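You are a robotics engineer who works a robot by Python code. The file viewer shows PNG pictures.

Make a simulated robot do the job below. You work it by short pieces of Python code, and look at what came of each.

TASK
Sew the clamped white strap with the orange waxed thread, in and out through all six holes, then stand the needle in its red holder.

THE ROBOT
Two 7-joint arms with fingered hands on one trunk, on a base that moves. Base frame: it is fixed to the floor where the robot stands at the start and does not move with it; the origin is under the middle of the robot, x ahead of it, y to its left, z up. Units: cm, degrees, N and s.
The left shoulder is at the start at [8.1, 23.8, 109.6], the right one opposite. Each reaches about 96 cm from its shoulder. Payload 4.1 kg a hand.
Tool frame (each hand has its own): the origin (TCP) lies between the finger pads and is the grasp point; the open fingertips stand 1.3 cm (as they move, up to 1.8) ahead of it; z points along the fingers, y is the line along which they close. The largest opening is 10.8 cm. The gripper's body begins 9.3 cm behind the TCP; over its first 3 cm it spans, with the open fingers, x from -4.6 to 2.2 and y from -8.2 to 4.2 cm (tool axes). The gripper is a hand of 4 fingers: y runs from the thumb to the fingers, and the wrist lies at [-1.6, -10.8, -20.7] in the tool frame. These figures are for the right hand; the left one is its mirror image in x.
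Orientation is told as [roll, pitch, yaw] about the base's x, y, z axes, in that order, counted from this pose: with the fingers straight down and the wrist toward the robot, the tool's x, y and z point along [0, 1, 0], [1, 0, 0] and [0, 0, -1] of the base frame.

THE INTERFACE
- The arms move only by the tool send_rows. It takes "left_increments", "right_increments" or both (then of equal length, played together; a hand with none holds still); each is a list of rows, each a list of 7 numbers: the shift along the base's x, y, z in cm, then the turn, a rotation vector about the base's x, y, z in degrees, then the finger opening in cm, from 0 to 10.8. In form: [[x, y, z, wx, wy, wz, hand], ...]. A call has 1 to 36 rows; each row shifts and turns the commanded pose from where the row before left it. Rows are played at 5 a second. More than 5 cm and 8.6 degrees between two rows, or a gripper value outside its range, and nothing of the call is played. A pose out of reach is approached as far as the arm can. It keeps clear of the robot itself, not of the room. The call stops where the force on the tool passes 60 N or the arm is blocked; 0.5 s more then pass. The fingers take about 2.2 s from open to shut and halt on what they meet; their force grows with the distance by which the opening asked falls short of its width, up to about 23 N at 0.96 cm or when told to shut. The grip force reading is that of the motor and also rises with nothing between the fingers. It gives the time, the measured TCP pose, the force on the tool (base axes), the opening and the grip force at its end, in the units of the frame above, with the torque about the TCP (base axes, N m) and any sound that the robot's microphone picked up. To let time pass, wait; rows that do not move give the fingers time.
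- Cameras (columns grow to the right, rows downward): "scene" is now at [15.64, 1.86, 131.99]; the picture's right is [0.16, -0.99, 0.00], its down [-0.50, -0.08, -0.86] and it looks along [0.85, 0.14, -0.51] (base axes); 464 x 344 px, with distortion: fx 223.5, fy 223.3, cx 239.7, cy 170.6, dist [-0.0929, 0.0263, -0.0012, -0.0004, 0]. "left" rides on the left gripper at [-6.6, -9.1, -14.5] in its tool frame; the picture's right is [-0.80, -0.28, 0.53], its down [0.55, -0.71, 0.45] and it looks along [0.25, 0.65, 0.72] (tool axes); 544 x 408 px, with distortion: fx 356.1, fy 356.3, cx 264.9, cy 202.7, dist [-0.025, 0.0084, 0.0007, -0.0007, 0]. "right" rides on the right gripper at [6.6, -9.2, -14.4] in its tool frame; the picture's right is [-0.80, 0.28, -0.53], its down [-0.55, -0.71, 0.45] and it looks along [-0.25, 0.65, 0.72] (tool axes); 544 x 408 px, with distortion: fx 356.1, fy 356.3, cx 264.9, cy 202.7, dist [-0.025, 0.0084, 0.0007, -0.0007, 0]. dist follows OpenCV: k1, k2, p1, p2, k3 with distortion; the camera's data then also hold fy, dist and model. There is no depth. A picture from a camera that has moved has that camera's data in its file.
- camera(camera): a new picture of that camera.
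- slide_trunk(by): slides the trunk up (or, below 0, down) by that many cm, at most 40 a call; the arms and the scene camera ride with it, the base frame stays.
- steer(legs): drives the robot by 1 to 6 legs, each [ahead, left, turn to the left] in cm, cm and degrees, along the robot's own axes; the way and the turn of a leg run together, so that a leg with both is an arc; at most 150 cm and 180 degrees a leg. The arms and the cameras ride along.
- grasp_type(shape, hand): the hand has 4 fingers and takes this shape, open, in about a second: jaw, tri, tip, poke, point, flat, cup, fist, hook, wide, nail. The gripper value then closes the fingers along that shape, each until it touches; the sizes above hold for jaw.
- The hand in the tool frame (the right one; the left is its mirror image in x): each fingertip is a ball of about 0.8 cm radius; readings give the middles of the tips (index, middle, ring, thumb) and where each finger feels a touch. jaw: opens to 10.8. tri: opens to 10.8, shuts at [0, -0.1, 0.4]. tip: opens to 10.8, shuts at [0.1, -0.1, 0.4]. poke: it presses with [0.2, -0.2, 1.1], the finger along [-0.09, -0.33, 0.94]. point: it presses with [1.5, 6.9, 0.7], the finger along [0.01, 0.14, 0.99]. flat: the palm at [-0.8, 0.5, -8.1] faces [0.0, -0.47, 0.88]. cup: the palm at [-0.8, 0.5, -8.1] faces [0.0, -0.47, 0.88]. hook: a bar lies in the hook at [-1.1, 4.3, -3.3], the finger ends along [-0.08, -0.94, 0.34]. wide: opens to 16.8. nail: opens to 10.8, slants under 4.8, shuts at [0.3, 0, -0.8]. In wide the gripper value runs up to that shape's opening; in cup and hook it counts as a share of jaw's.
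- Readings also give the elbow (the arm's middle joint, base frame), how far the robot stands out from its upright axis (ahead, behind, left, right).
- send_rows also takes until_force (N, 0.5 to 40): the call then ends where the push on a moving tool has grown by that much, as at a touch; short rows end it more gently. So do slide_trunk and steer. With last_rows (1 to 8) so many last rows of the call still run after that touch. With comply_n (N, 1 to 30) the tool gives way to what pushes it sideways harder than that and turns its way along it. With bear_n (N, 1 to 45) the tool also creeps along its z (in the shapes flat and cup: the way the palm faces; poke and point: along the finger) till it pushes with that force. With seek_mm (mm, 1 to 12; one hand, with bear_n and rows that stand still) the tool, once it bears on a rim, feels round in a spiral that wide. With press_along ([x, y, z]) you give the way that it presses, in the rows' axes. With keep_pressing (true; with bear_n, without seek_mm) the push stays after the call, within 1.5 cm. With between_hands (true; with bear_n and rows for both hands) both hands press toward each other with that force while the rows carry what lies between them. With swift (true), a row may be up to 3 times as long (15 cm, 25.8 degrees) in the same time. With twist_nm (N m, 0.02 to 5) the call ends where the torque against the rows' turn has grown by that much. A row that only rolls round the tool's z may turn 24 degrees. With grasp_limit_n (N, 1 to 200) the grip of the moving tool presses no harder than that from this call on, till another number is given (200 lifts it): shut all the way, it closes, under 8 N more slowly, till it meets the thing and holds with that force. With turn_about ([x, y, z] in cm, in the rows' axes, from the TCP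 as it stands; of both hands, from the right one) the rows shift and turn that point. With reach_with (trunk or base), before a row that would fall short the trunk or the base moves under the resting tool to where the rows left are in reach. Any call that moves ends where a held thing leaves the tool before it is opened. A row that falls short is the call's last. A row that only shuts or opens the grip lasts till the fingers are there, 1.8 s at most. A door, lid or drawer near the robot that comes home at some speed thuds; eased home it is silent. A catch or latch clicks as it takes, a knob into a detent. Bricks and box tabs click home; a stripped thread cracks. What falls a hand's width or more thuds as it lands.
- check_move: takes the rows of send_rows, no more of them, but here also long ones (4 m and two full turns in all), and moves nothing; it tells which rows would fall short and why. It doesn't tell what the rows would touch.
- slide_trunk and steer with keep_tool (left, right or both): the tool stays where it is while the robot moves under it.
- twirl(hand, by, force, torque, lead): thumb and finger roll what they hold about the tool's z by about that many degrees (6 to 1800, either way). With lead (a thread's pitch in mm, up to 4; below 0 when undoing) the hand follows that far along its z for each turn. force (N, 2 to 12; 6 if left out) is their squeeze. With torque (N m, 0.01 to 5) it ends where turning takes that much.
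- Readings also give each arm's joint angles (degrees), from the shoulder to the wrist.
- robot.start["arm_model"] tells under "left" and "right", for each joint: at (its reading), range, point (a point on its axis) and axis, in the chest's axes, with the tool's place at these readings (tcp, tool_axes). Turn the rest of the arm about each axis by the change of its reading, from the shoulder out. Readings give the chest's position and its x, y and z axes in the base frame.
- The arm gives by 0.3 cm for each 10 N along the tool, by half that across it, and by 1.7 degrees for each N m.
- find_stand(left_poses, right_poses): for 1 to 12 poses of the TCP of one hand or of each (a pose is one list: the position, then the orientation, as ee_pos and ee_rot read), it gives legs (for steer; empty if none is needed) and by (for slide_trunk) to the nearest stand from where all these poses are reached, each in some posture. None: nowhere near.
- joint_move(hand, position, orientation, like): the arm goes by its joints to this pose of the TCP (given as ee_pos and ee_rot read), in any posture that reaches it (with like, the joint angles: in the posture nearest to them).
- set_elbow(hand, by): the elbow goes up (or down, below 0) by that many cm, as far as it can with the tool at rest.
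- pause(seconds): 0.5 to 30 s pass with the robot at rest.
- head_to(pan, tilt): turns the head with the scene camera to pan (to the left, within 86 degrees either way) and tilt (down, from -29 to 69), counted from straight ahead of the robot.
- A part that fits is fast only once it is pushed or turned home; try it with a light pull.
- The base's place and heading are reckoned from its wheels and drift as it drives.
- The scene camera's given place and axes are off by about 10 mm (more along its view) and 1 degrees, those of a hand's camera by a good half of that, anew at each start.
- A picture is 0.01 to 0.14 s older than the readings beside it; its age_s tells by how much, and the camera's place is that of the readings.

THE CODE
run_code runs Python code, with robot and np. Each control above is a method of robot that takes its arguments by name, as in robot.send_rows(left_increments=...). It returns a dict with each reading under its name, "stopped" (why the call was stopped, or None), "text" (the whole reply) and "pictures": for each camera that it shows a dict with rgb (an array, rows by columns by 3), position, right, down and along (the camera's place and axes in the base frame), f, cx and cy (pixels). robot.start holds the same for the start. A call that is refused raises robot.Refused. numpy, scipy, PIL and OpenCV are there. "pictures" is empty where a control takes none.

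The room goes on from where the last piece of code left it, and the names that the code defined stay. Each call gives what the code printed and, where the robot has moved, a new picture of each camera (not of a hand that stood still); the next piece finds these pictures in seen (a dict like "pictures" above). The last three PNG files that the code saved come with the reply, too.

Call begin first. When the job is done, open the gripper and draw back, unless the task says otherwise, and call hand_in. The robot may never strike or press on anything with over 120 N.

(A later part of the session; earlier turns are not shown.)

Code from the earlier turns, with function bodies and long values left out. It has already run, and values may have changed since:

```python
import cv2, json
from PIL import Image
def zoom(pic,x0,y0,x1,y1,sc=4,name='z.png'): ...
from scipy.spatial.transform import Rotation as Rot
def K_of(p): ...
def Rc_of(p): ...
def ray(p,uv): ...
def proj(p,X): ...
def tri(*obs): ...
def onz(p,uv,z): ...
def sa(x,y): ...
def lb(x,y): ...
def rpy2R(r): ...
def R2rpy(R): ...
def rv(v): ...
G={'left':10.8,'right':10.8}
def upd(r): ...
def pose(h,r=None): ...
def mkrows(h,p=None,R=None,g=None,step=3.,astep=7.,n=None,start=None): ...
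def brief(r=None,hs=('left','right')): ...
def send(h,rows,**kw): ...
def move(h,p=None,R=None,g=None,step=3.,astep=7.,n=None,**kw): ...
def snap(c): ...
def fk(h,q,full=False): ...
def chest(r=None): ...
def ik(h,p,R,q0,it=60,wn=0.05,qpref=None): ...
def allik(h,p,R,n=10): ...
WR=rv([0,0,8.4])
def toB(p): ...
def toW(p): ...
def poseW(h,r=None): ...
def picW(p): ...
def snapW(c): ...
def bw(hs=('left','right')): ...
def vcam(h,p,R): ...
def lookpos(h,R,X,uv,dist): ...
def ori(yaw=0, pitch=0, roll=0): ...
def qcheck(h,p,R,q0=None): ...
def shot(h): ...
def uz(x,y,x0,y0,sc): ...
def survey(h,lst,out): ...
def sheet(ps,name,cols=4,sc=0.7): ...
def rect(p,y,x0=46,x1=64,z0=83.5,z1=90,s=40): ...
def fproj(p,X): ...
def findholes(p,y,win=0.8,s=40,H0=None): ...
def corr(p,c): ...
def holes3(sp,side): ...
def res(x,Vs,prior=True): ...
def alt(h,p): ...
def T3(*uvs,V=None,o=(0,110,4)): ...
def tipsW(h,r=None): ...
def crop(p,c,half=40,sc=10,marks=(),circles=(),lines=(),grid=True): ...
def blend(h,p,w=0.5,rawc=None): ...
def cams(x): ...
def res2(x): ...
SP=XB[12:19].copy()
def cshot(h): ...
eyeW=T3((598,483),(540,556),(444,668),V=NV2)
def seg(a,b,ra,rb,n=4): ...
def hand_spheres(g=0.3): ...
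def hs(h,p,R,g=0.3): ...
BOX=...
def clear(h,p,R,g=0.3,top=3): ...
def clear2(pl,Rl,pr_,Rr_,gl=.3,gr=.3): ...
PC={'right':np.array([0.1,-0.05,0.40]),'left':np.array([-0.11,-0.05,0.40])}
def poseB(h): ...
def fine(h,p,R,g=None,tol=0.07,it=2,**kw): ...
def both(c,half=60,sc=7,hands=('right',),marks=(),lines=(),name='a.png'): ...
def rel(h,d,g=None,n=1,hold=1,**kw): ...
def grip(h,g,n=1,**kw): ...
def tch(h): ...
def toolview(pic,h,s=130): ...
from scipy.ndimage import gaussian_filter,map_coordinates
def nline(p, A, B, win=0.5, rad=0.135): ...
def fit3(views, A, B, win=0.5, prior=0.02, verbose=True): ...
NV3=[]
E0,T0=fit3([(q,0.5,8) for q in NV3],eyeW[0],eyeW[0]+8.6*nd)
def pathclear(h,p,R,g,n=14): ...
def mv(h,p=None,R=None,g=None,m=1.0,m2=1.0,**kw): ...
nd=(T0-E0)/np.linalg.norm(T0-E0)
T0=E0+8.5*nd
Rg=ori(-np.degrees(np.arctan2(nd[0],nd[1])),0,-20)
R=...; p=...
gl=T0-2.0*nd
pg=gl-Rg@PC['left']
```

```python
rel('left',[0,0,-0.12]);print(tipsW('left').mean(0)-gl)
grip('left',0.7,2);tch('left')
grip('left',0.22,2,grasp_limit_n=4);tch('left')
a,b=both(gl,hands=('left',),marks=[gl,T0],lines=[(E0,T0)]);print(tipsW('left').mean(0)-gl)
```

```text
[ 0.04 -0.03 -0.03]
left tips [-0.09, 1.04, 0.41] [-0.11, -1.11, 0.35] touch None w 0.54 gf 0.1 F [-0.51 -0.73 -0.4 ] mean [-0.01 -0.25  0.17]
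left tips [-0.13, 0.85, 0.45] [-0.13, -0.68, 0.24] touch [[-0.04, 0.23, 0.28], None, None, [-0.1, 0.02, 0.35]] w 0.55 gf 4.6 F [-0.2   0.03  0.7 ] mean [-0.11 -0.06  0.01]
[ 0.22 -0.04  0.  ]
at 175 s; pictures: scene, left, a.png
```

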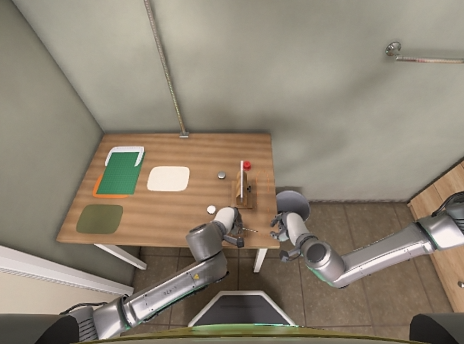

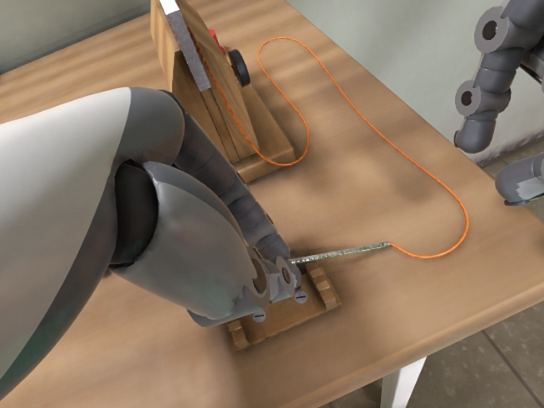

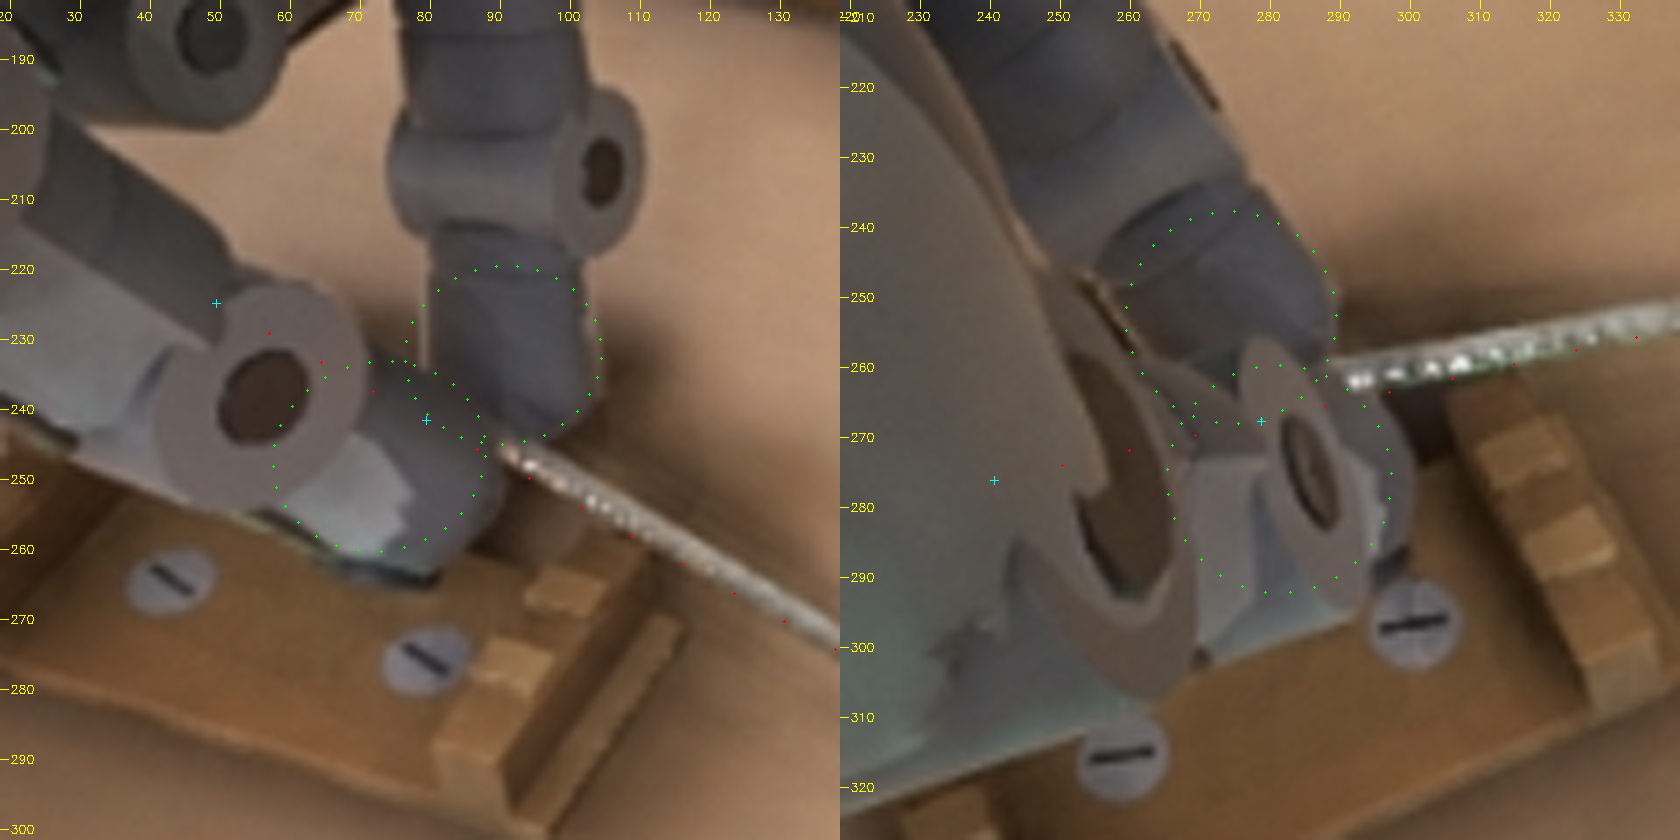

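```python
for i in range(2): upd(robot.pause(seconds=2));tch('left')
rel('left',[0,0,2.0],n=4,hold=2);tch('left');bw(['left'])
a,b=both(gl+[0,-2.5,1.5],half=105,sc=4,hands=('left',),lines=[(E0+[0.15,0,2],T0+[0.15,0,2])])
```

```text
left tips [-0.13, 0.85, 0.45] [-0.07, -0.84, 0.33] touch [[-0.11, 0.14, 0.26], None, None, [-0.08, -0.18, 0.31]] w 0.36 gf 3.6 F [-0.14 -0.28  0.2 ] mean [0.14 0.1  0.03]
left tips [-0.28, 0.84, 0.42] [-0.14, -0.7, 0.27] touch [[-0.29, 0.2, 0.26], None, None, [-0.12, -0.06, 0.31]] w 0.28 gf 3.3 F [0.06 0.4  0.  ] mean [-0.09 -0.14 -0.25]
left tips [-0.05, 0.81, 0.41] [-0.07, -0.86, 0.28] touch [[-0.07, 0.25, 0.32], None, None, [-0.16, 0.02, 0.25]] w 0.36 gf 4.2 F [ 0.29 -0.75 -0.2 ] mean [-0.23 -0.26  0.2 ]
t 180.3 stopped: None
  left [41.54  0.41 80.11] [-20.   -0.1  -4.1] F [ 0.29 -0.75 -0.2 ] w 0.36 gf 4.2 q [0.9, 21.4, -58.8, 107.4, -14.0, -55.1, 71.6] el [ 9.16 35.48 99.59]
  >> ["left joints allow a turn about the tool's z of: [350.0, -60.0]"]
at 180 s; pictures: scene, left, a.png
```

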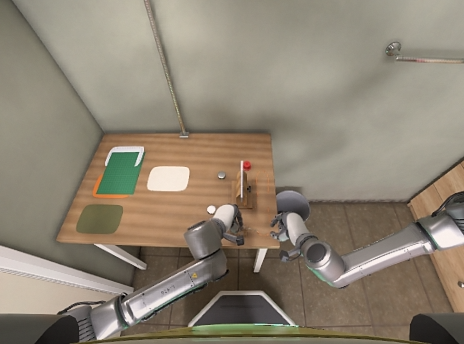

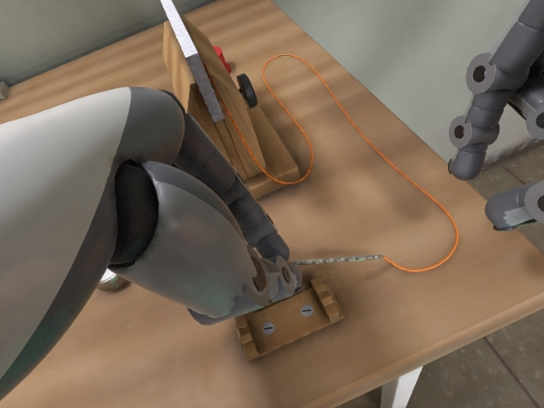

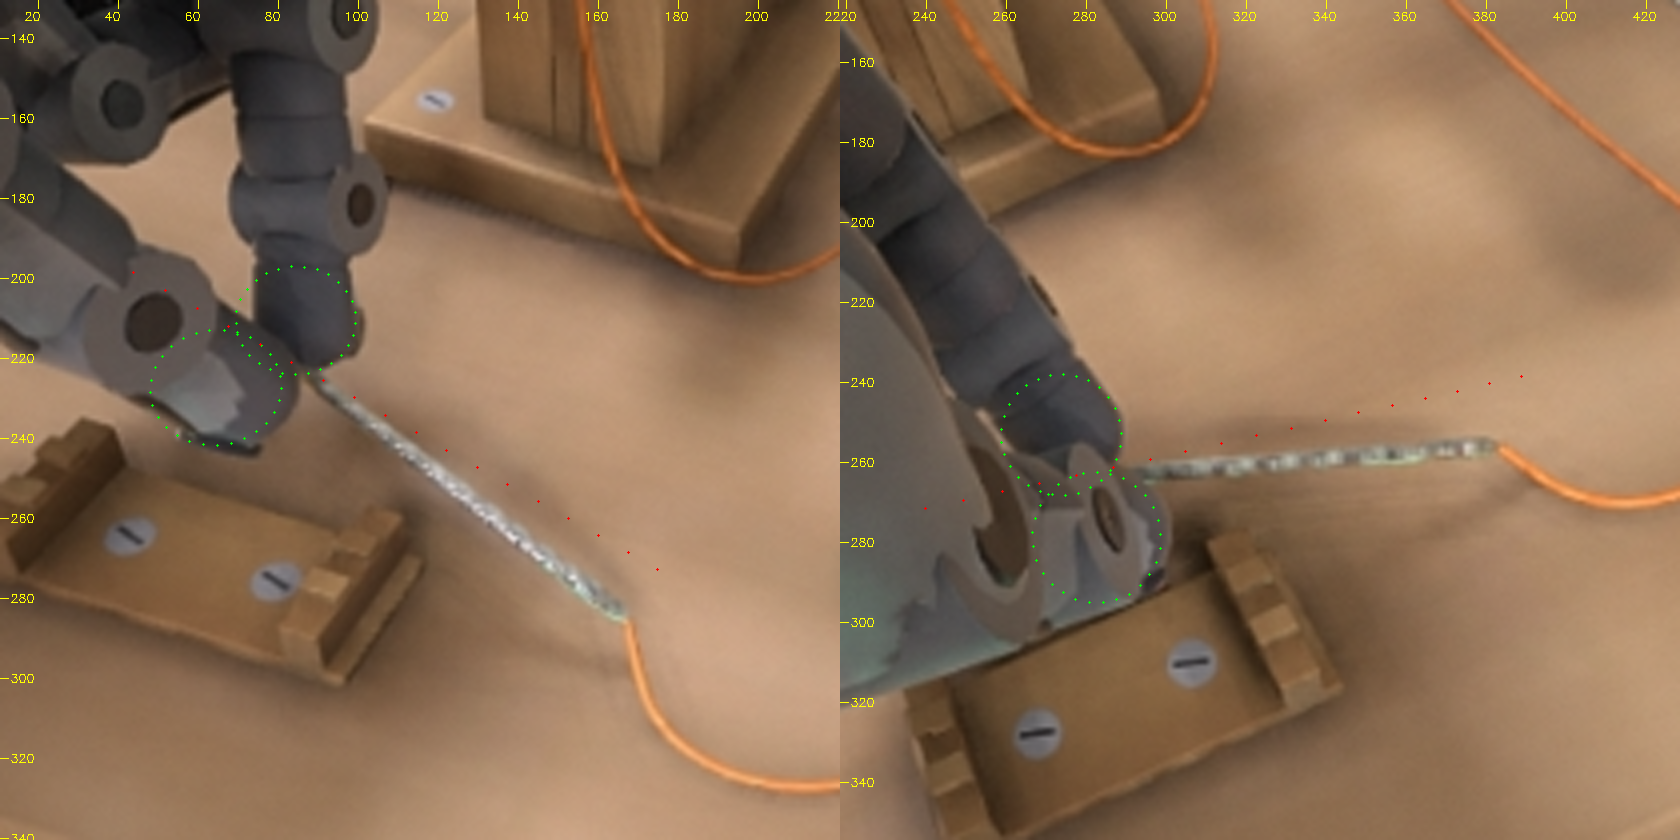

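```python
def inhand(h,E,T,r=None):
    p,R=poseW(h,r);e=R.T@(E-p);t=R.T@(T-p);d=(t-e)/np.linalg.norm(t-e);c=e+((PC[h]-e)@d)*d
    return dict(c=c,d=d,s=float((t-c)@d),ang=float(np.degrees(np.arctan2(d[2]*np.sign(d[0]),abs(d[0])))),yaw=float(np.degrees(np.arcsin(d[1]))))
def show(ih): return 'c %s d %s s %.2f ang %.1f yaw %.1f'%(ih['c'],ih['d'],ih['s'],ih['ang'],ih['yaw'])
Eg,_=tri((a,(167,285)),(b,(383,256)));print(Eg,_)
pc=poseW('left')[0]+poseW('left')[1]@PC['left'];d=(pc-Eg)/np.linalg.norm(pc-Eg);print(np.linalg.norm(pc-Eg))
E1,T1=Eg,Eg+8.5*d
for i in range(3):
    a=cshot('right');b=cshot('left')
    E1,T1=fit3([(a,0.4,5.2),(b,0.4,5.2)],E1,T1,verbose=False);print(E1,T1,show(inhand('left',E1,T1)));tch('left')
    if i<2: upd(robot.pause(seconds=2))
```

```text
[40.93 -5.56 76.78] [0.03, 0.03]
6.485406932555597
[41.66 -5.12 75.79] [42.98  2.53 79.29] c [0.83 1.09 1.51] d [ 0.71  0.09 -0.7 ] s 2.15 ang -44.4 yaw 5.2
left tips [-0.05, 0.81, 0.41] [-0.07, -0.86, 0.28] touch [[-0.07, 0.25, 0.32], None, None, [-0.16, 0.02, 0.25]] w 0.36 gf 4.2 F [ 0.29 -0.75 -0.2 ] mean [-0.23 -0.26  0.2 ]
[41.35 -4.86 75.36] [42.49  2.19 80.14] c [0.55 0.68 0.95] d [ 0.59  0.07 -0.81] s 1.99 ang -53.9 yaw 4.3
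left tips [-0.05, 0.81, 0.41] [-0.07, -0.86, 0.28] touch [[-0.08, 0.16, 0.36], None, None, [-0.09, -0.05, 0.38]] w 0.1 gf 2.1 F [ 0.66 -0.3   0.2 ] mean [-0.23  0.06 -0.17]
[41.3  -4.83 75.33] [42.36  2.13 80.25] c [0.5  0.57 0.88] d [ 0.57  0.07 -0.82] s 1.98 ang -55.0 yaw 3.8
left tips [-0.11, 0.86, 0.51] [-0.07, -0.86, 0.28] touch [[-0.15, 0.19, 0.36], None, None, [-0.07, -0.17, 0.45]] w 0.03 gf 0.6 F [-0.34 -0.25 -0.2 ] mean [ 0.02  0.15 -0.25]
at 184 s; pictures: scene, left
```

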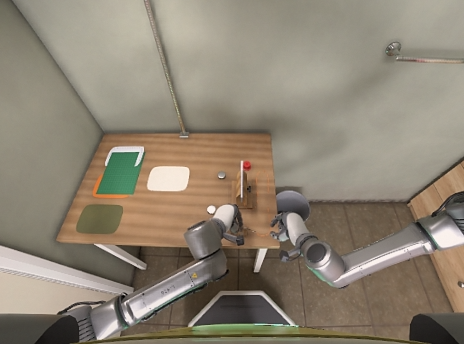

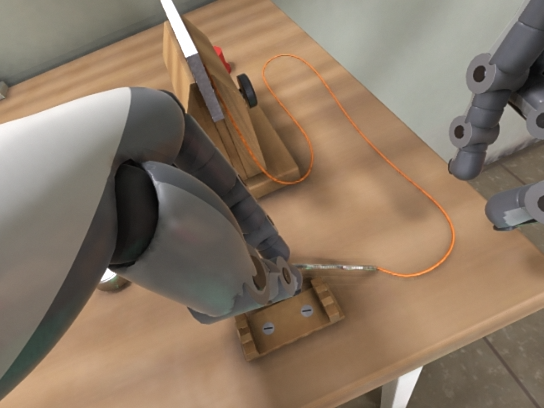

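```python
grip('left',0.0,3,grasp_limit_n=8);tch('left')
for i in range(3): upd(robot.pause(seconds=1.5));tch('left')
a,b=both(gl+[0,-2.5,1.],half=105,sc=4,hands=('left',))
```

```text
left tips [-0.12, 0.68, 0.34] [-0.11, -0.63, 0.34] touch [[-0.15, 0.14, 0.36], None, None, [-0.12, -0.02, 0.32]] w 0.19 gf 7.8 F [-0.51 -0.73  0.2 ] mean [ 0.05 -0.1   0.12]
left tips [-0.12, 0.68, 0.34] [-0.11, -0.63, 0.34] touch [[-0.14, 0.19, 0.45], None, None, [-0.03, 0.03, 0.41]] w 0.06 gf 7.7 F [ 1.09 -0.16  0.1 ] mean [-0.07  0.36  0.03]
left tips [-0.12, 0.68, 0.34] [-0.11, -0.7, 0.23] touch [[-0.07, 0.18, 0.34], None, None, [-0.12, 0.03, 0.37]] w 0.17 gf 7.0 F [ 0.54 -0.48 -0.7 ] mean [-0.05  0.05  0.07]
left tips [-0.12, 0.68, 0.34] [-0.11, -0.7, 0.23] touch [[-0.06, 0.17, 0.46], None, None, [-0.07, -0.13, 0.44]] w 0.16 gf 6.6 F [0.21 0.07 1.1 ] mean [ 0.15  0.15 -0.02]
at 190 s; pictures: scene, a.png
```

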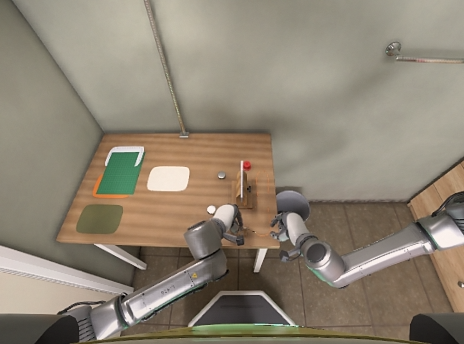

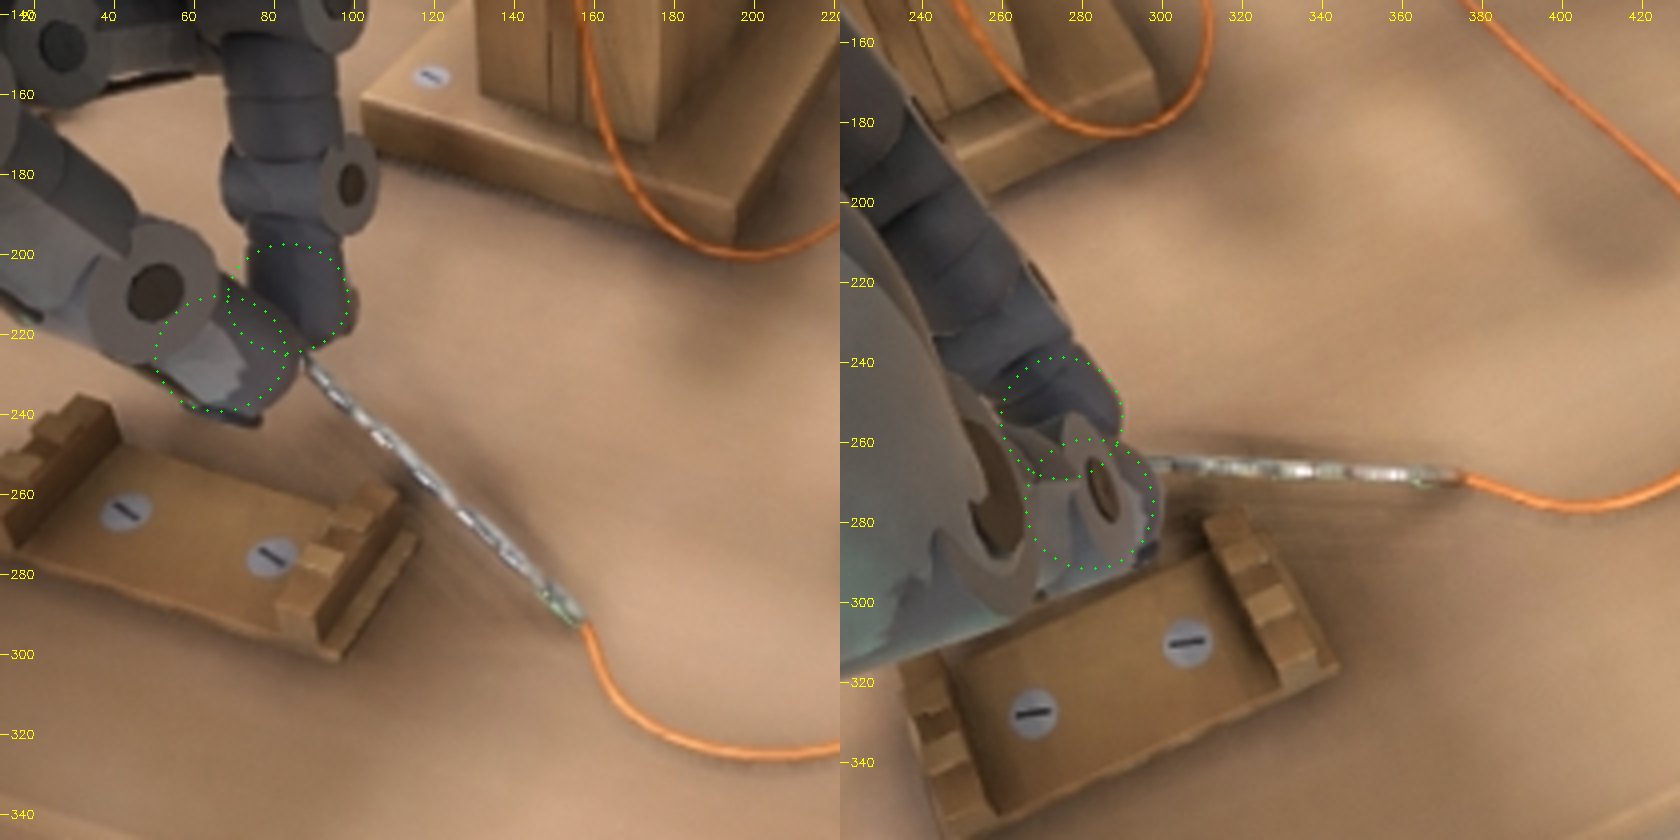

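```python
def fit3(views,A,B,win=0.5,prior=0.02,verbose=True,pts=(),planes=()):
    # pts: (point, weight) the line should pass; planes: (normal, weight) the direction should be square to
    A=np.array(A,float);B=np.array(B,float)
    for it in range(2):
        d=(B-A);Ln=np.linalg.norm(d);d/=Ln;u=np.cross(d,[0.9,0.1,0.31]);u/=np.linalg.norm(u);v=np.cross(d,u);M=[];y=[]
        def add(n,X_,w=1):
            s=((X_-A)@d)/Ln;M.append(w*np.array([(1-s)*(n@u),(1-s)*(n@v),s*(n@u),s*(n@v)]));y.append(w*(n@(X_-A)-(n@d)*s*Ln))
        for p,t0,t1 in views:
            a,b,sc,off=nline(p,A+t0*d,A+t1*d,win if it==0 else 0.2)
            n=np.cross(b-a,a-p['position']);n/=np.linalg.norm(n)
            if verbose: print('  view',round(sc,1),np.round(off,2),end=';')
            add(n,a);add(n,b)
        for X_,w in pts: add(u,X_,w);add(v,X_,w)
        for n,w in planes: M.append(w*np.array([-(n@u),-(n@v),n@u,n@v]));y.append(-w*(n@d)*Ln)
        x=np.linalg.lstsq(np.vstack([M,prior*np.eye(4)]),np.r_[y,np.zeros(4)],rcond=None)[0]
        A=A+x[0]*u+x[1]*v;B=B+x[2]*u+x[3]*v;B=A+(B-A)/np.linalg.norm(B-A)*Ln
        if verbose: print()
    return A,B
def pinch(h):
    p,R=poseW(h);return p+R@PC[h]
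Eg,_=tri((a,(157.5,292)),(b,(375,269)));print(Eg,_)
d=pinch('left')-Eg;print(np.linalg.norm(d));d/=np.linalg.norm(d);print(show(inhand('left',Eg,Eg+8.5*d)))
rel('left',[0,0,2.5],n=4,hold=1);tch('left')
ims=[]
for i in range(4):
    b=cshot('left');ims.append(crop(b,(335,270),70,4));tch('left')
    if i<3: upd(robot.pause(seconds=2))
sheet(ims,'a.png',2,1)
```

```text
[40.83 -4.98 75.87] [0.04, 0.04]
6.488701283764303
c [-0.11 -0.05  0.4 ] d [ 0.54  0.04 -0.84] s 2.01 ang -57.0 yaw 2.4
left tips [-0.02, 0.82, 0.39] [-0.07, -0.54, 0.37] touch [[-0.05, 0.29, 0.45], None, None, [-0.03, 0.04, 0.29]] w 0.07 gf 7.0 F [ 0.26 -0.95 -0.4 ] mean None
left tips [-0.02, 0.82, 0.39] [-0.07, -0.54, 0.37] touch [[-0.05, 0.29, 0.45], None, None, [-0.03, 0.04, 0.29]] w 0.07 gf 7.0 F [ 0.26 -0.95 -0.4 ] mean None
left tips [-0.02, 0.82, 0.39] [-0.05, -0.72, 0.29] touch [[-0.03, 0.24, 0.41], None, None, [-0.05, 0.02, 0.43]] w 0.22 gf 3.2 F [-0.92 -0.07  0.  ] mean [ 0.04 -0.16 -0.08]
left tips [-0.02, 0.82, 0.39] [-0.05, -0.72, 0.29] touch [[-0.04, 0.15, 0.37], None, None, [-0.08, -0.02, 0.37]] w 0.33 gf 3.3 F [0.93 0.17 0.1 ] mean [-0.19  0.05  0.02]
left tips [-0.02, 0.82, 0.39] [-0.05, -0.72, 0.29] touch [[-0.02, 0.14, 0.37], None, None, [-0.03, -0.04, 0.36]] w 0.17 gf 3.3 F [0.1  0.69 0.4 ] mean [ 0.16  0.16 -0.03]
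at 198 s; pictures: scene, left, a.png
```

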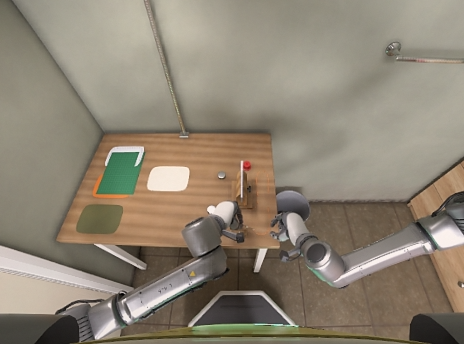

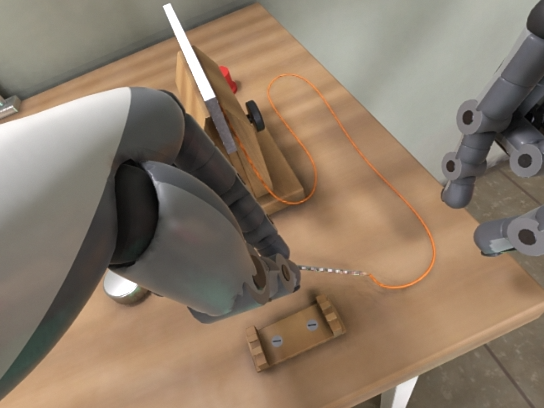

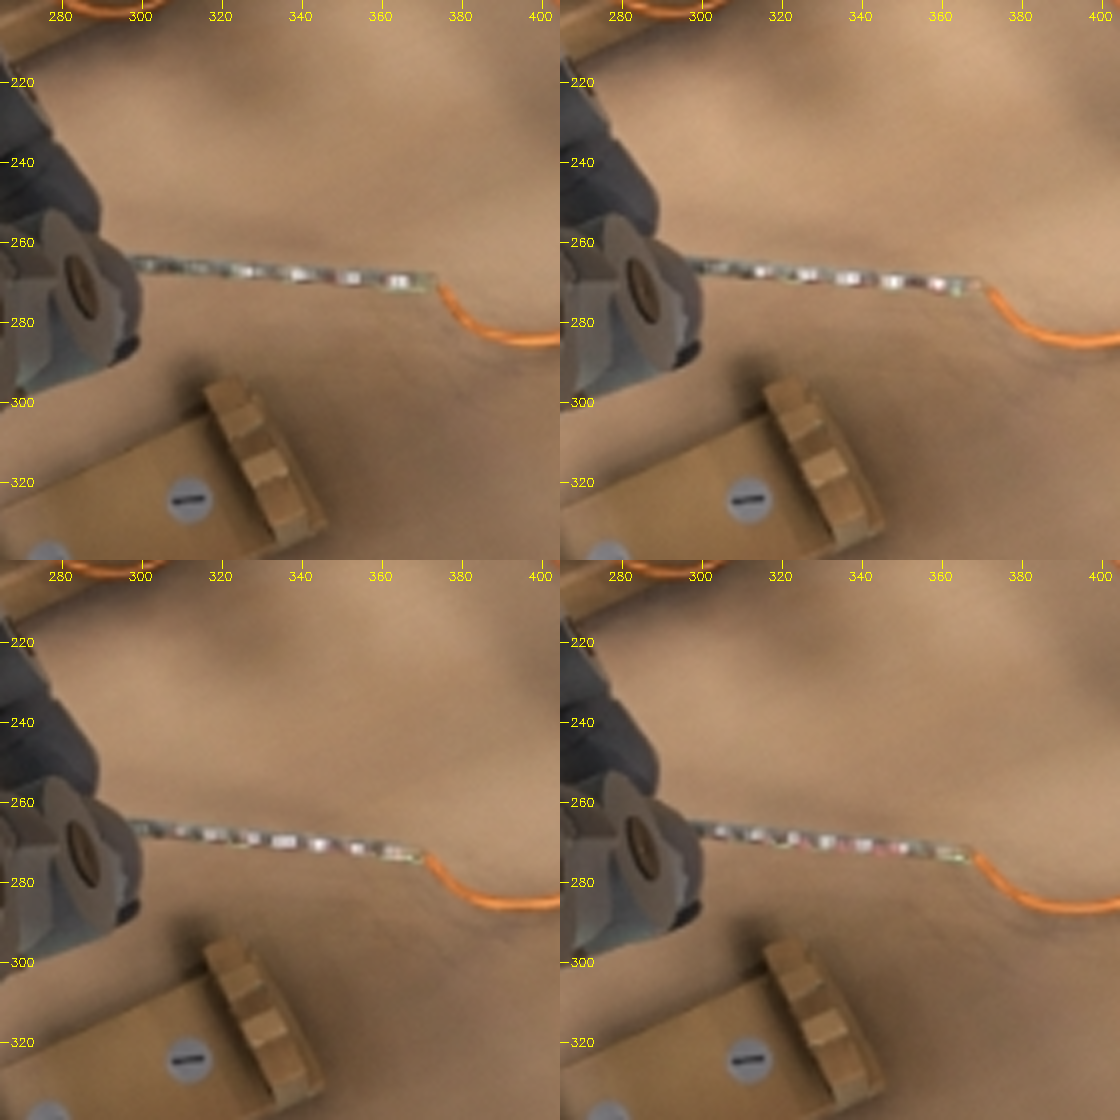

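```python
def orange(p,A,B):
    # walk from A (on the needle) to B (past the eye); return pixel where orange starts
    uv=fproj(p,np.linspace(A,B,200));im=p['rgb'].astype(np.float32)
    c=np.stack([map_coordinates(im[...,k],[uv[:,1],uv[:,0]],order=1,mode='nearest') for k in range(3)],1)
    o=(c[:,0]-c[:,2])/(c.sum(1)+1)*3;k=np.argmax(o>0.85) if (o>0.85).any() else None
    return None if k is None else uv[k]
upd(robot.grasp_type(shape='nail',hand='right'));grip('right',1.4,2,grasp_limit_n=6);tch('right');tch('left')
a,b=both(pinch('left')+[0,-2.5,-2.],half=70,sc=6,hands=('left',))
```

```text
right tips [0.14, 1.55, -0.81] [0.13, -1.63, -0.81] touch None w 1.45 gf 0.2 F [-0.03 -0.9  -1.  ] mean [ 0.05 -0.01  0.01]
left tips [-0.02, 0.82, 0.39] [-0.05, -0.72, 0.29] touch [[0.06, 0.23, 0.43], None, None, [-0.05, -0.01, 0.37]] w 0.24 gf 3.9 F [-0.   -0.71 -1.  ] mean [0.04 0.11 0.02]
at 201 s; pictures: scene, a.png
```

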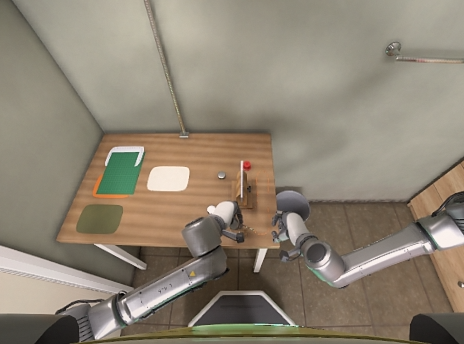

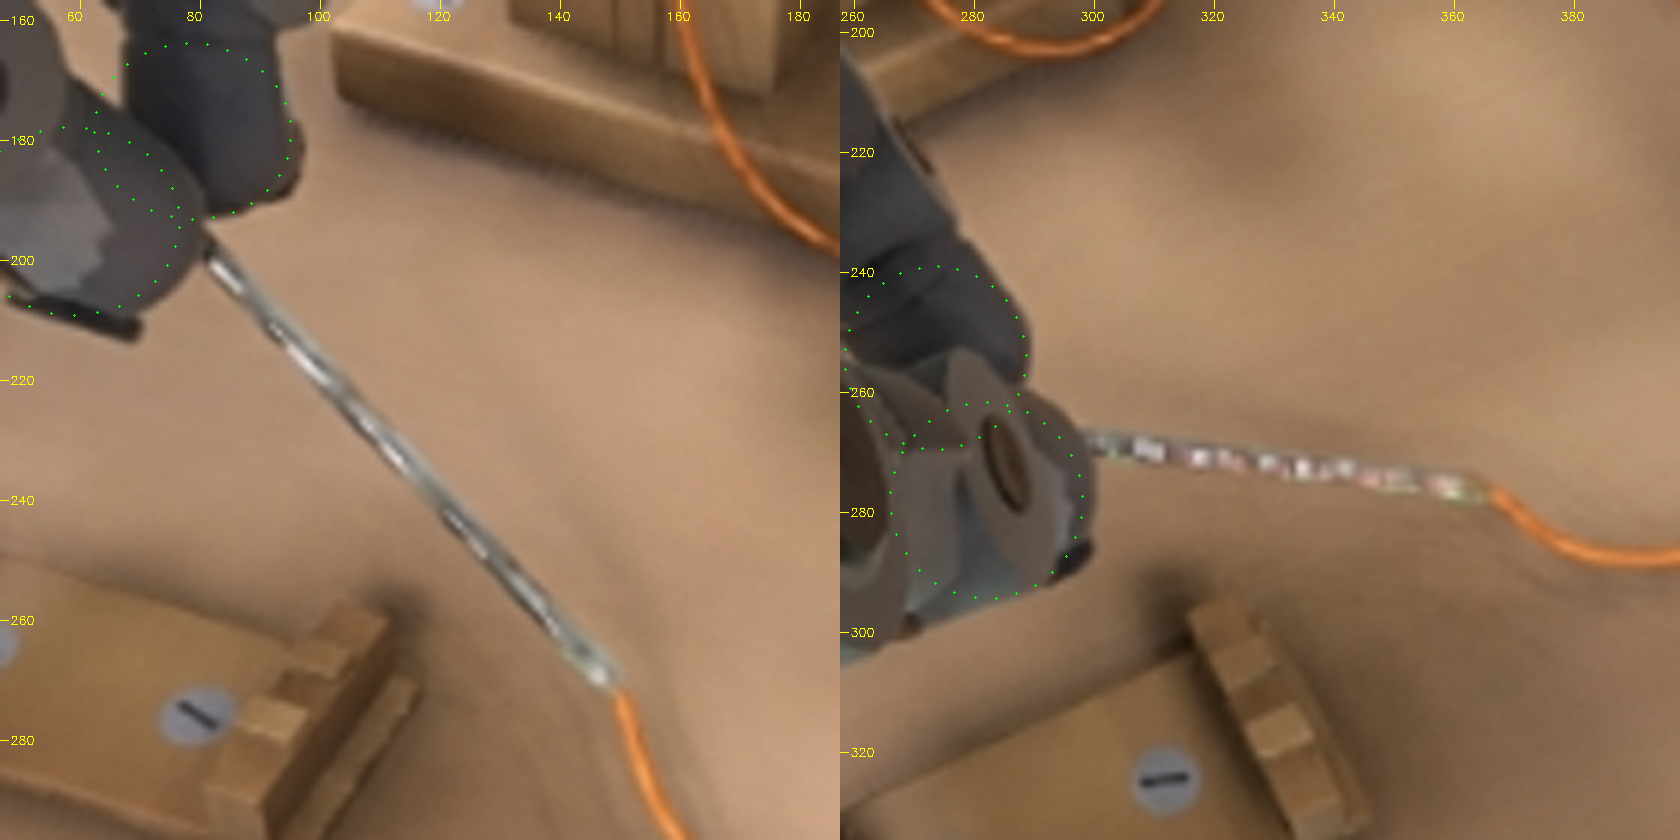

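```python
SH={'left':'tip','right':'nail'}
def hand_spheres(g=0.3,shape='tip'):
    o=(g-0.3)/2;S=[]
    if shape=='nail':
        I=[(0.2,0.95+o,-0.7),(0.4,2.9+o*.8,-1.6),(0.8,4.4+o*.5,-3.8)];T=[(0.2,-1-o,-0.8),(0.1,-3.4-o*.8,-1.8),(0,-4.3-o*.5,-5.4)]
    else:
        I=[(0.1,0.95+o,0.45),(0.3,2.1+o*.8,-1.2),(0.7,3.1+o*.5,-3.7)];T=[(0.1,-1-o,0.3),(0.1,-2.3-o*.8,-2),(0,-3.5-o*.5,-5.3)]
    S+=seg(I[0],I[1],.8,.9,3)+seg(I[1],I[2],.9,1.0,3)+seg(I[2],(1.2,3.3,-8.3),1,1.1)
    S+=seg(T[0],T[1],.87,1.2,3)+seg(T[1],T[2],1.2,1.5,3)+seg(T[2],(0,-3.8,-10),1.5,2.3)
    S+=seg((-1,3.2,-3.8),(-1,0.7,-3.7),.95,.9,3)+seg((-1,3.2,-3.8),(-1.2,3.3,-8.5),1,1)+seg((-3.1,2.6,-4.3),(-2.8,0,-4.5),.95,.9,3)+seg((-3.1,2.6,-4.3),(-3.8,3,-8.6),1,1.1)
    for x in (0,-2.6): S+=seg((x,1,-10),(x,-5,-15),2.5,2.5)
    S+=[(np.array([-1.6,-8,-17.]),4),(np.array([-1.6,-10.8,-20.7]),6)]+seg((6.6,-9.6,-15.2),(2,-10,-17),2.4,1.5,3)
    return np.array([s[0] for s in S],float),np.array([s[1] for s in S])
_HS={}
def hs(h,p,R,g=0.3):
    k=(round(g,1),SH[h])
    if k not in _HS: _HS[k]=hand_spheres(*k)
    c,rad=_HS[k];c=c.copy()
    if h=='left': c[:,0]*=-1
    return p+c@R.T,rad
BOX['table']=([35,-13.8,70],[90,70,75.95])
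PN={'right':np.array([0.25,-0.03,-0.33]),'left':np.array([-0.28,-0.03,-0.33])}
Eg,_=tri((a,(149.5,271.5)),(b,(366,276.5)));print(Eg,_)
d=pinch('left')-Eg;print(np.linalg.norm(d));d/=np.linalg.norm(d);ih=inhand('left',Eg,Eg+8.5*d);print(show(ih),d)
def needleW(h,ih,pr=None):
    p,R=pr or poseW(h);T=p+R@(ih['c']+ih['s']*ih['d']);return T-8.5*R@ih['d'],T
pl0,Rl0=poseW('left');Rl1=ori(-4,0,-38);pl1=pinch('left')+[1.5,0,-0.5]-Rl1@PC['left']
E1,T1=needleW('left',ih,(pl1,Rl1));d=(T1-E1)/8.5;print(E1,T1,clear('left',pl1,Rl1))
def frame_x(xdir,pitch=0,h='right'):
    x=np.array(xdir,float);x/=np.linalg.norm(x);z=np.array([0,0,-1.]);z=z-(z@x)*x;z/=np.linalg.norm(z);y=np.cross(z,x)
    R=np.stack([x,y,z],1);return R@rv([-pitch,0,0])
Rr1=frame_x(d,10);gr=E1+1.3*d;pr1=gr-Rr1@PN['right'];print(R2rpy(Rr1),pr1,clear('right',pr1,Rr1,1.4),clear2(pl1,Rl1,pr1,Rr1,.3,1.4),qcheck('right',pr1,Rr1))
```

```text
[40.9  -4.49 77.74] [0.0, 0.0]
6.449533807097334
c [-0.11 -0.05  0.4 ] d [ 0.43  0.03 -0.9 ] s 2.05 ang -64.5 yaw 1.7 [0.08 0.71 0.7 ]
[42.32 -5.66 78.88] [43.1   1.9  82.68] [(1.64, 'strap'), (3.27, 'clamp'), (3.5, 'clampT')]
[ 26.88  -8.94 -10.43] [42.52 -4.59 79.06] [(2.18, 'post1'), (2.8, 'table'), (3.01, 'restb')] (3.56, (10, 10)) (array([  2.,  29., -65., 100., -39., -48., 110.]), np.float64(0.0), 44, array([  9.36, -40.18, 101.48]))
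at 201 s; pictures: none, as the robot has not moved
```

```python
mv('left',pl1,Rl1,step=1.5,astep=5)
mv('right',pr1-2.2*Rr1[:,2],Rr1,step=2);bw();tch('left')
E1,T1=needleW('left',ih)
a,b=both(E1+[0,1.5,1],half=70,sc=6,hands=('left','right'),lines=[(E1,T1)])
```

```text
t 204.7 stopped: None
  left [43.05  0.46 82.01] [-37.7  -0.2  -4. ] F [-0.27  0.24  0.2 ] w 0.03 gf 3.8 q [-0.3, 25.9, -53.9, 107.7, -1.9, -37.0, 73.3] el [  8.55  38.46 101.03]
  right [42.1  -5.4  81.03] [ 27.   -8.8 -10.2] F [-0.91 -0.67  0.6 ] w 1.45 gf 0.0 q [38.2, 38.8, -110.8, 106.9, -32.5, -70.4, 149.7] el [ 30.18 -43.42 112.06]
  >> ["right joints allow a turn about the tool's z of: [110.0, -190.0]"]
left tips [-0.2, 0.83, 0.45] [-0.08, -0.53, 0.35] touch [[0.1, 0.21, 0.44], None, None, [0.08, 0.03, 0.44]] w 0.03 gf 3.8 F [-0.27  0.24  0.2 ] mean None
at 205 s; pictures: scene, right, left, a.png
```

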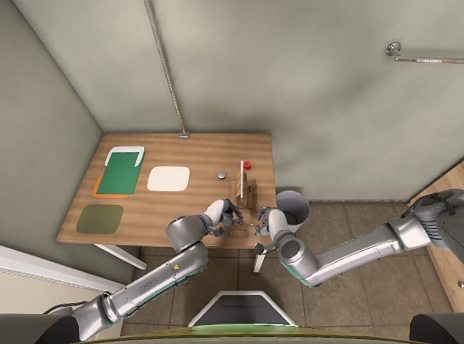

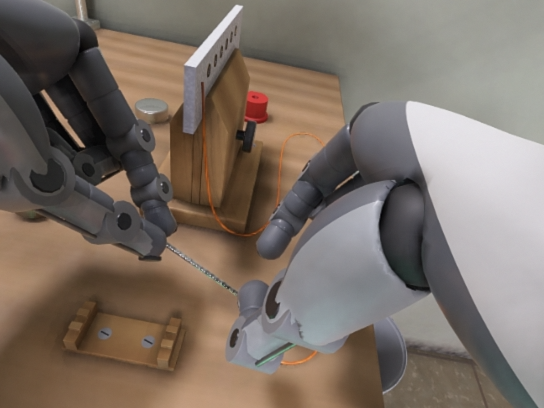

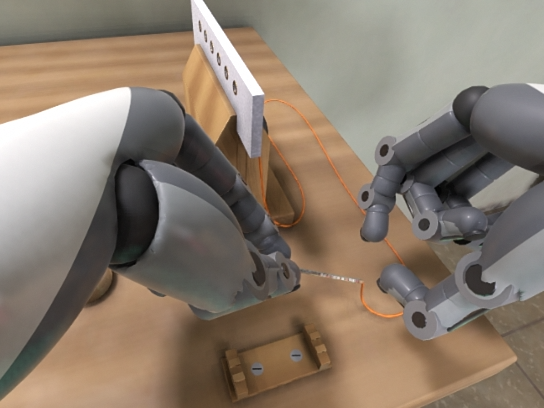

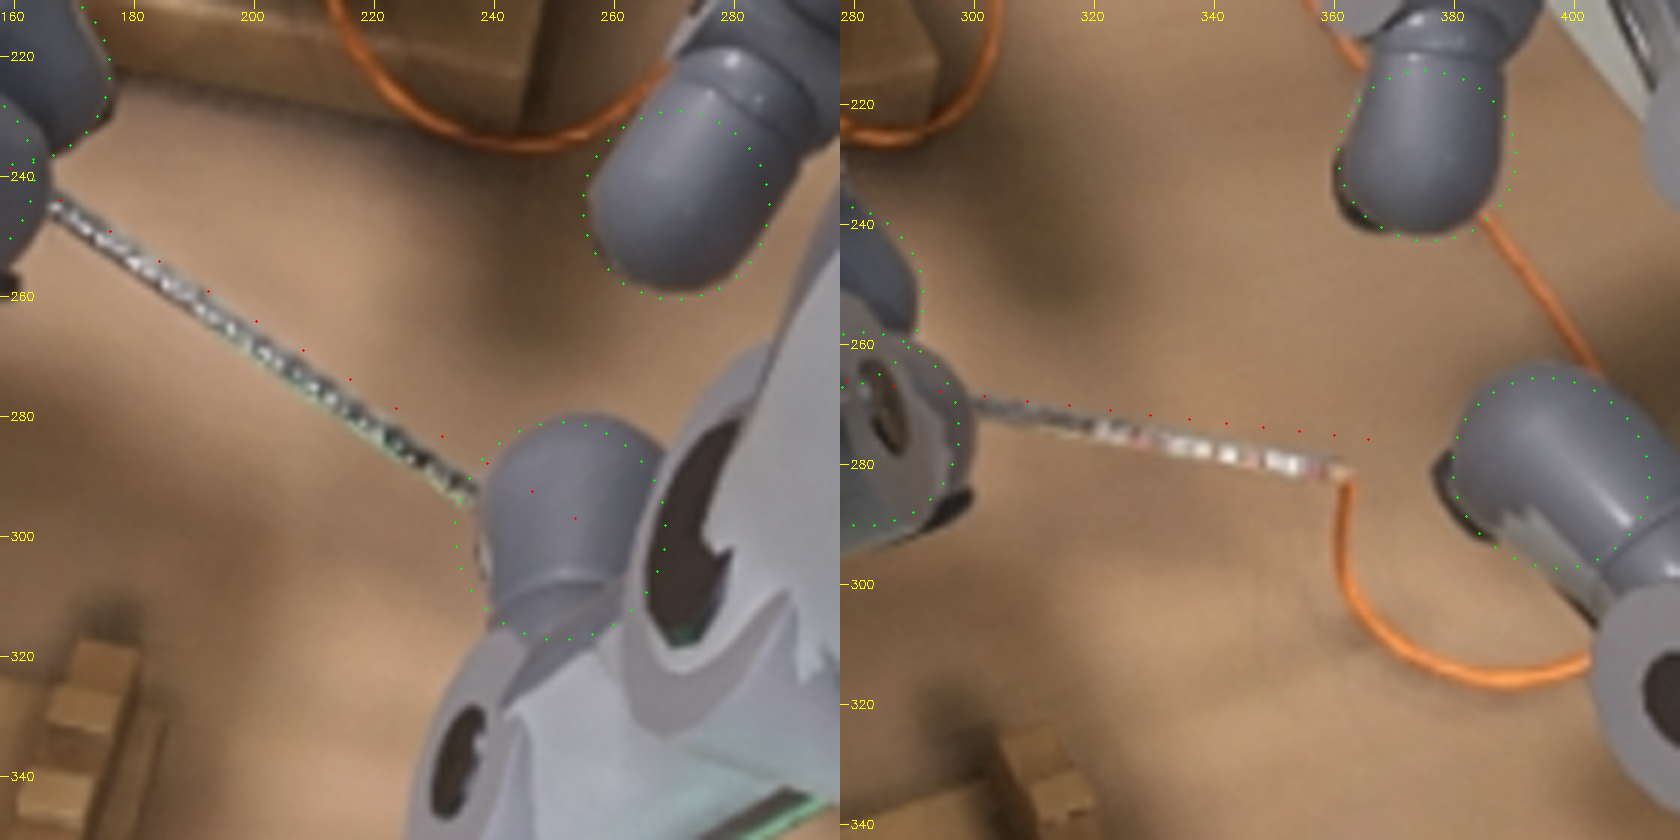

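```python
def raysphere(p,uv,c,rad,near):
    o,d=ray(p,uv);b_=(c-o)@d;h2=rad**2-(np.linalg.norm(c-o)**2-b_**2);s=np.sqrt(max(h2,0))
    return min([o+d*(b_+s),o+d*(b_-s)],key=lambda x:np.linalg.norm(x-near))
Eg=raysphere(b,(362.3,281.7),pinch('left'),6.45,E1);d=(pinch('left')-Eg)/6.45;print(Eg,fproj(a,Eg+1.5*d),show(inhand('left',Eg,Eg+8.5*d)))
Rr1=frame_x(d,10);gr=Eg+1.3*d;pr1=gr-Rr1@np.array([0.25,-0.03,-0.55]);print(R2rpy(Rr1),pr1,clear('right',pr1,Rr1,1.4))
mv('right',pr1,Rr1,step=1.0,m=0.5);tch('left')
a,b=both(Eg+[0,1.5,1],half=70,sc=6,hands=('left','right'),lines=[(Eg,Eg+8.5*d)],marks=[poseW('right')[0]+poseW('right')[1]@PN['right']])
```

```text
[42.25 -5.38 78.49] [[227.46 287.32]] c [-0.11 -0.05  0.4 ] d [ 0.37  0.05 -0.93] s 2.05 ang -68.2 yaw 3.1
[ 30.86  -8.61 -12.57] [42.53 -4.23 78.56] [(1.58, 'post1'), (2.29, 'table'), (2.38, 'restb')]
left tips [-0.2, 0.83, 0.45] [-0.08, -0.53, 0.35] touch [[0.15, 0.19, 0.49], None, None, [0.12, 0.02, 0.57]] w 0.03 gf 3.4 F [ 0.06  0.4  -0.5 ] mean None
at 206 s; pictures: scene, right, a.png
```

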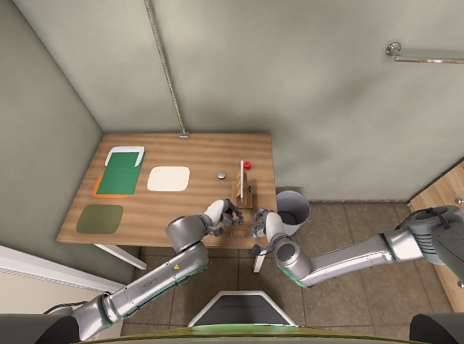

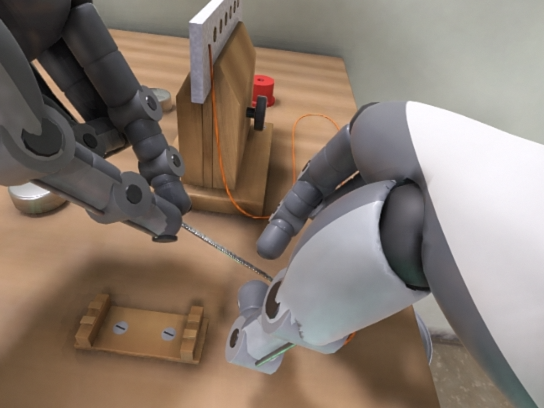

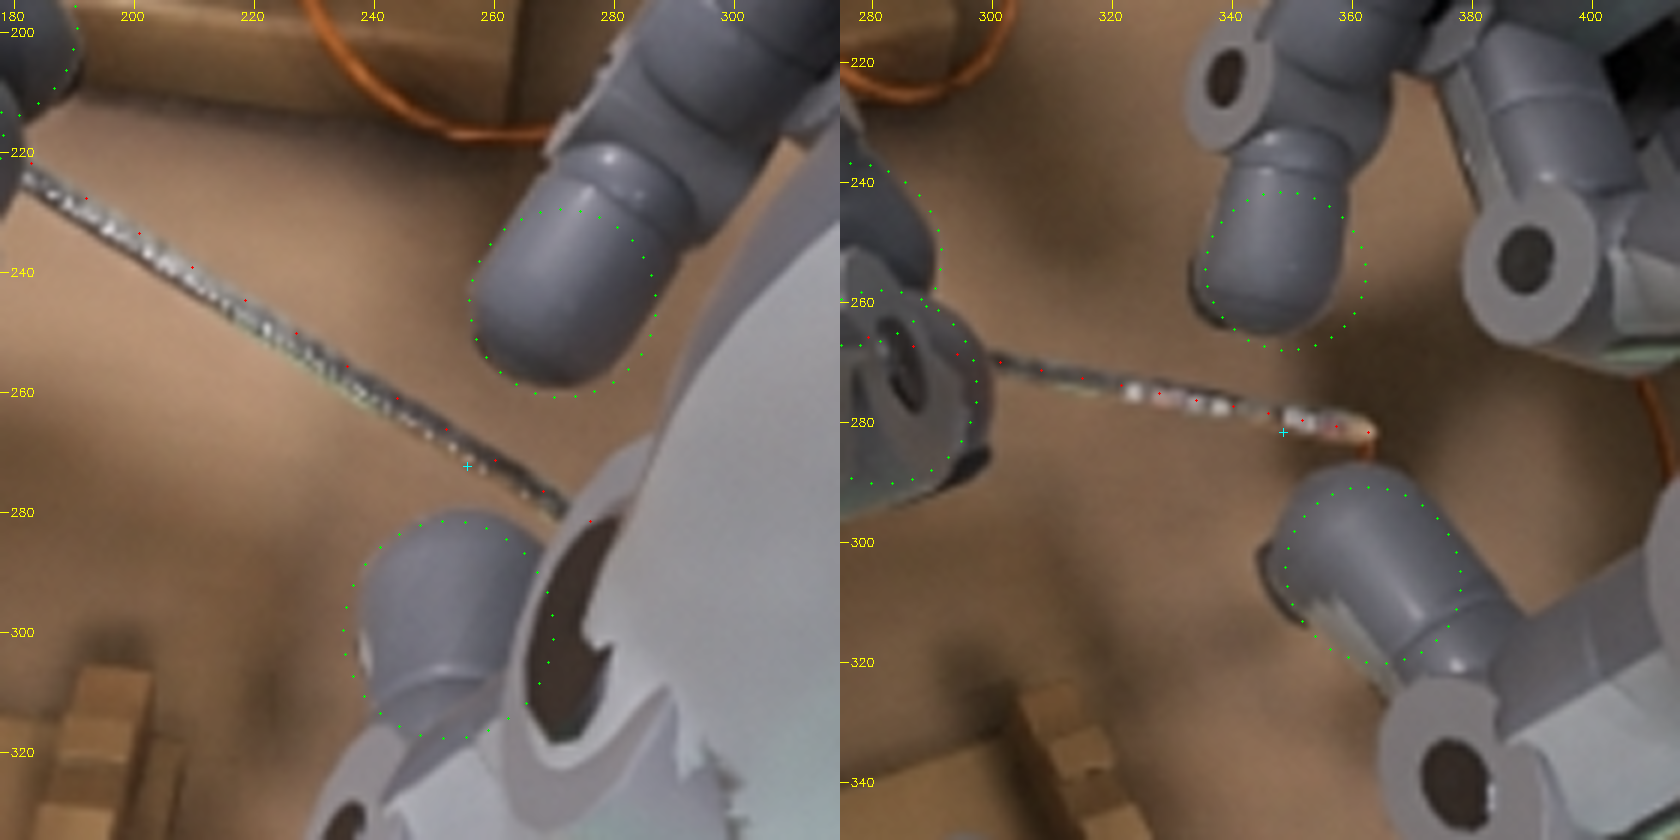

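```python
rel('right',-0.1*Rr1[:,2],hold=0)
grip('right',0.0,3,grasp_limit_n=8);tch('right');tch('left')
a,b=both(Eg+[0,1.5,1],half=70,sc=6,hands=('left','right'),lines=[(Eg,Eg+8.5*d)],marks=[poseW('right')[0]+poseW('right')[1]@PN['right']])
```

```text
STOPPED stopped in row 3 (left hand): the held thing left the tool; the commanded pose is now the measured one
right tips [0.33, 0.52, -0.8] [0.33, -0.51, -0.81] touch [[0.29, 0.15, -0.07], None, None, [0.25, -0.01, -0.09]] w 0.01 gf 8.2 F [-0.36 -1.06 -1.3 ] mean [-0.1   0.    0.12]
left tips [-0.15, 0.48, 0.22] [-0.31, -0.46, 0.16] touch None w 0.07 gf 5.2 F [-0.34  0.45  0.  ] mean [-0.34  0.07  0.02]
at 208 s; pictures: scene, right, a.png
```

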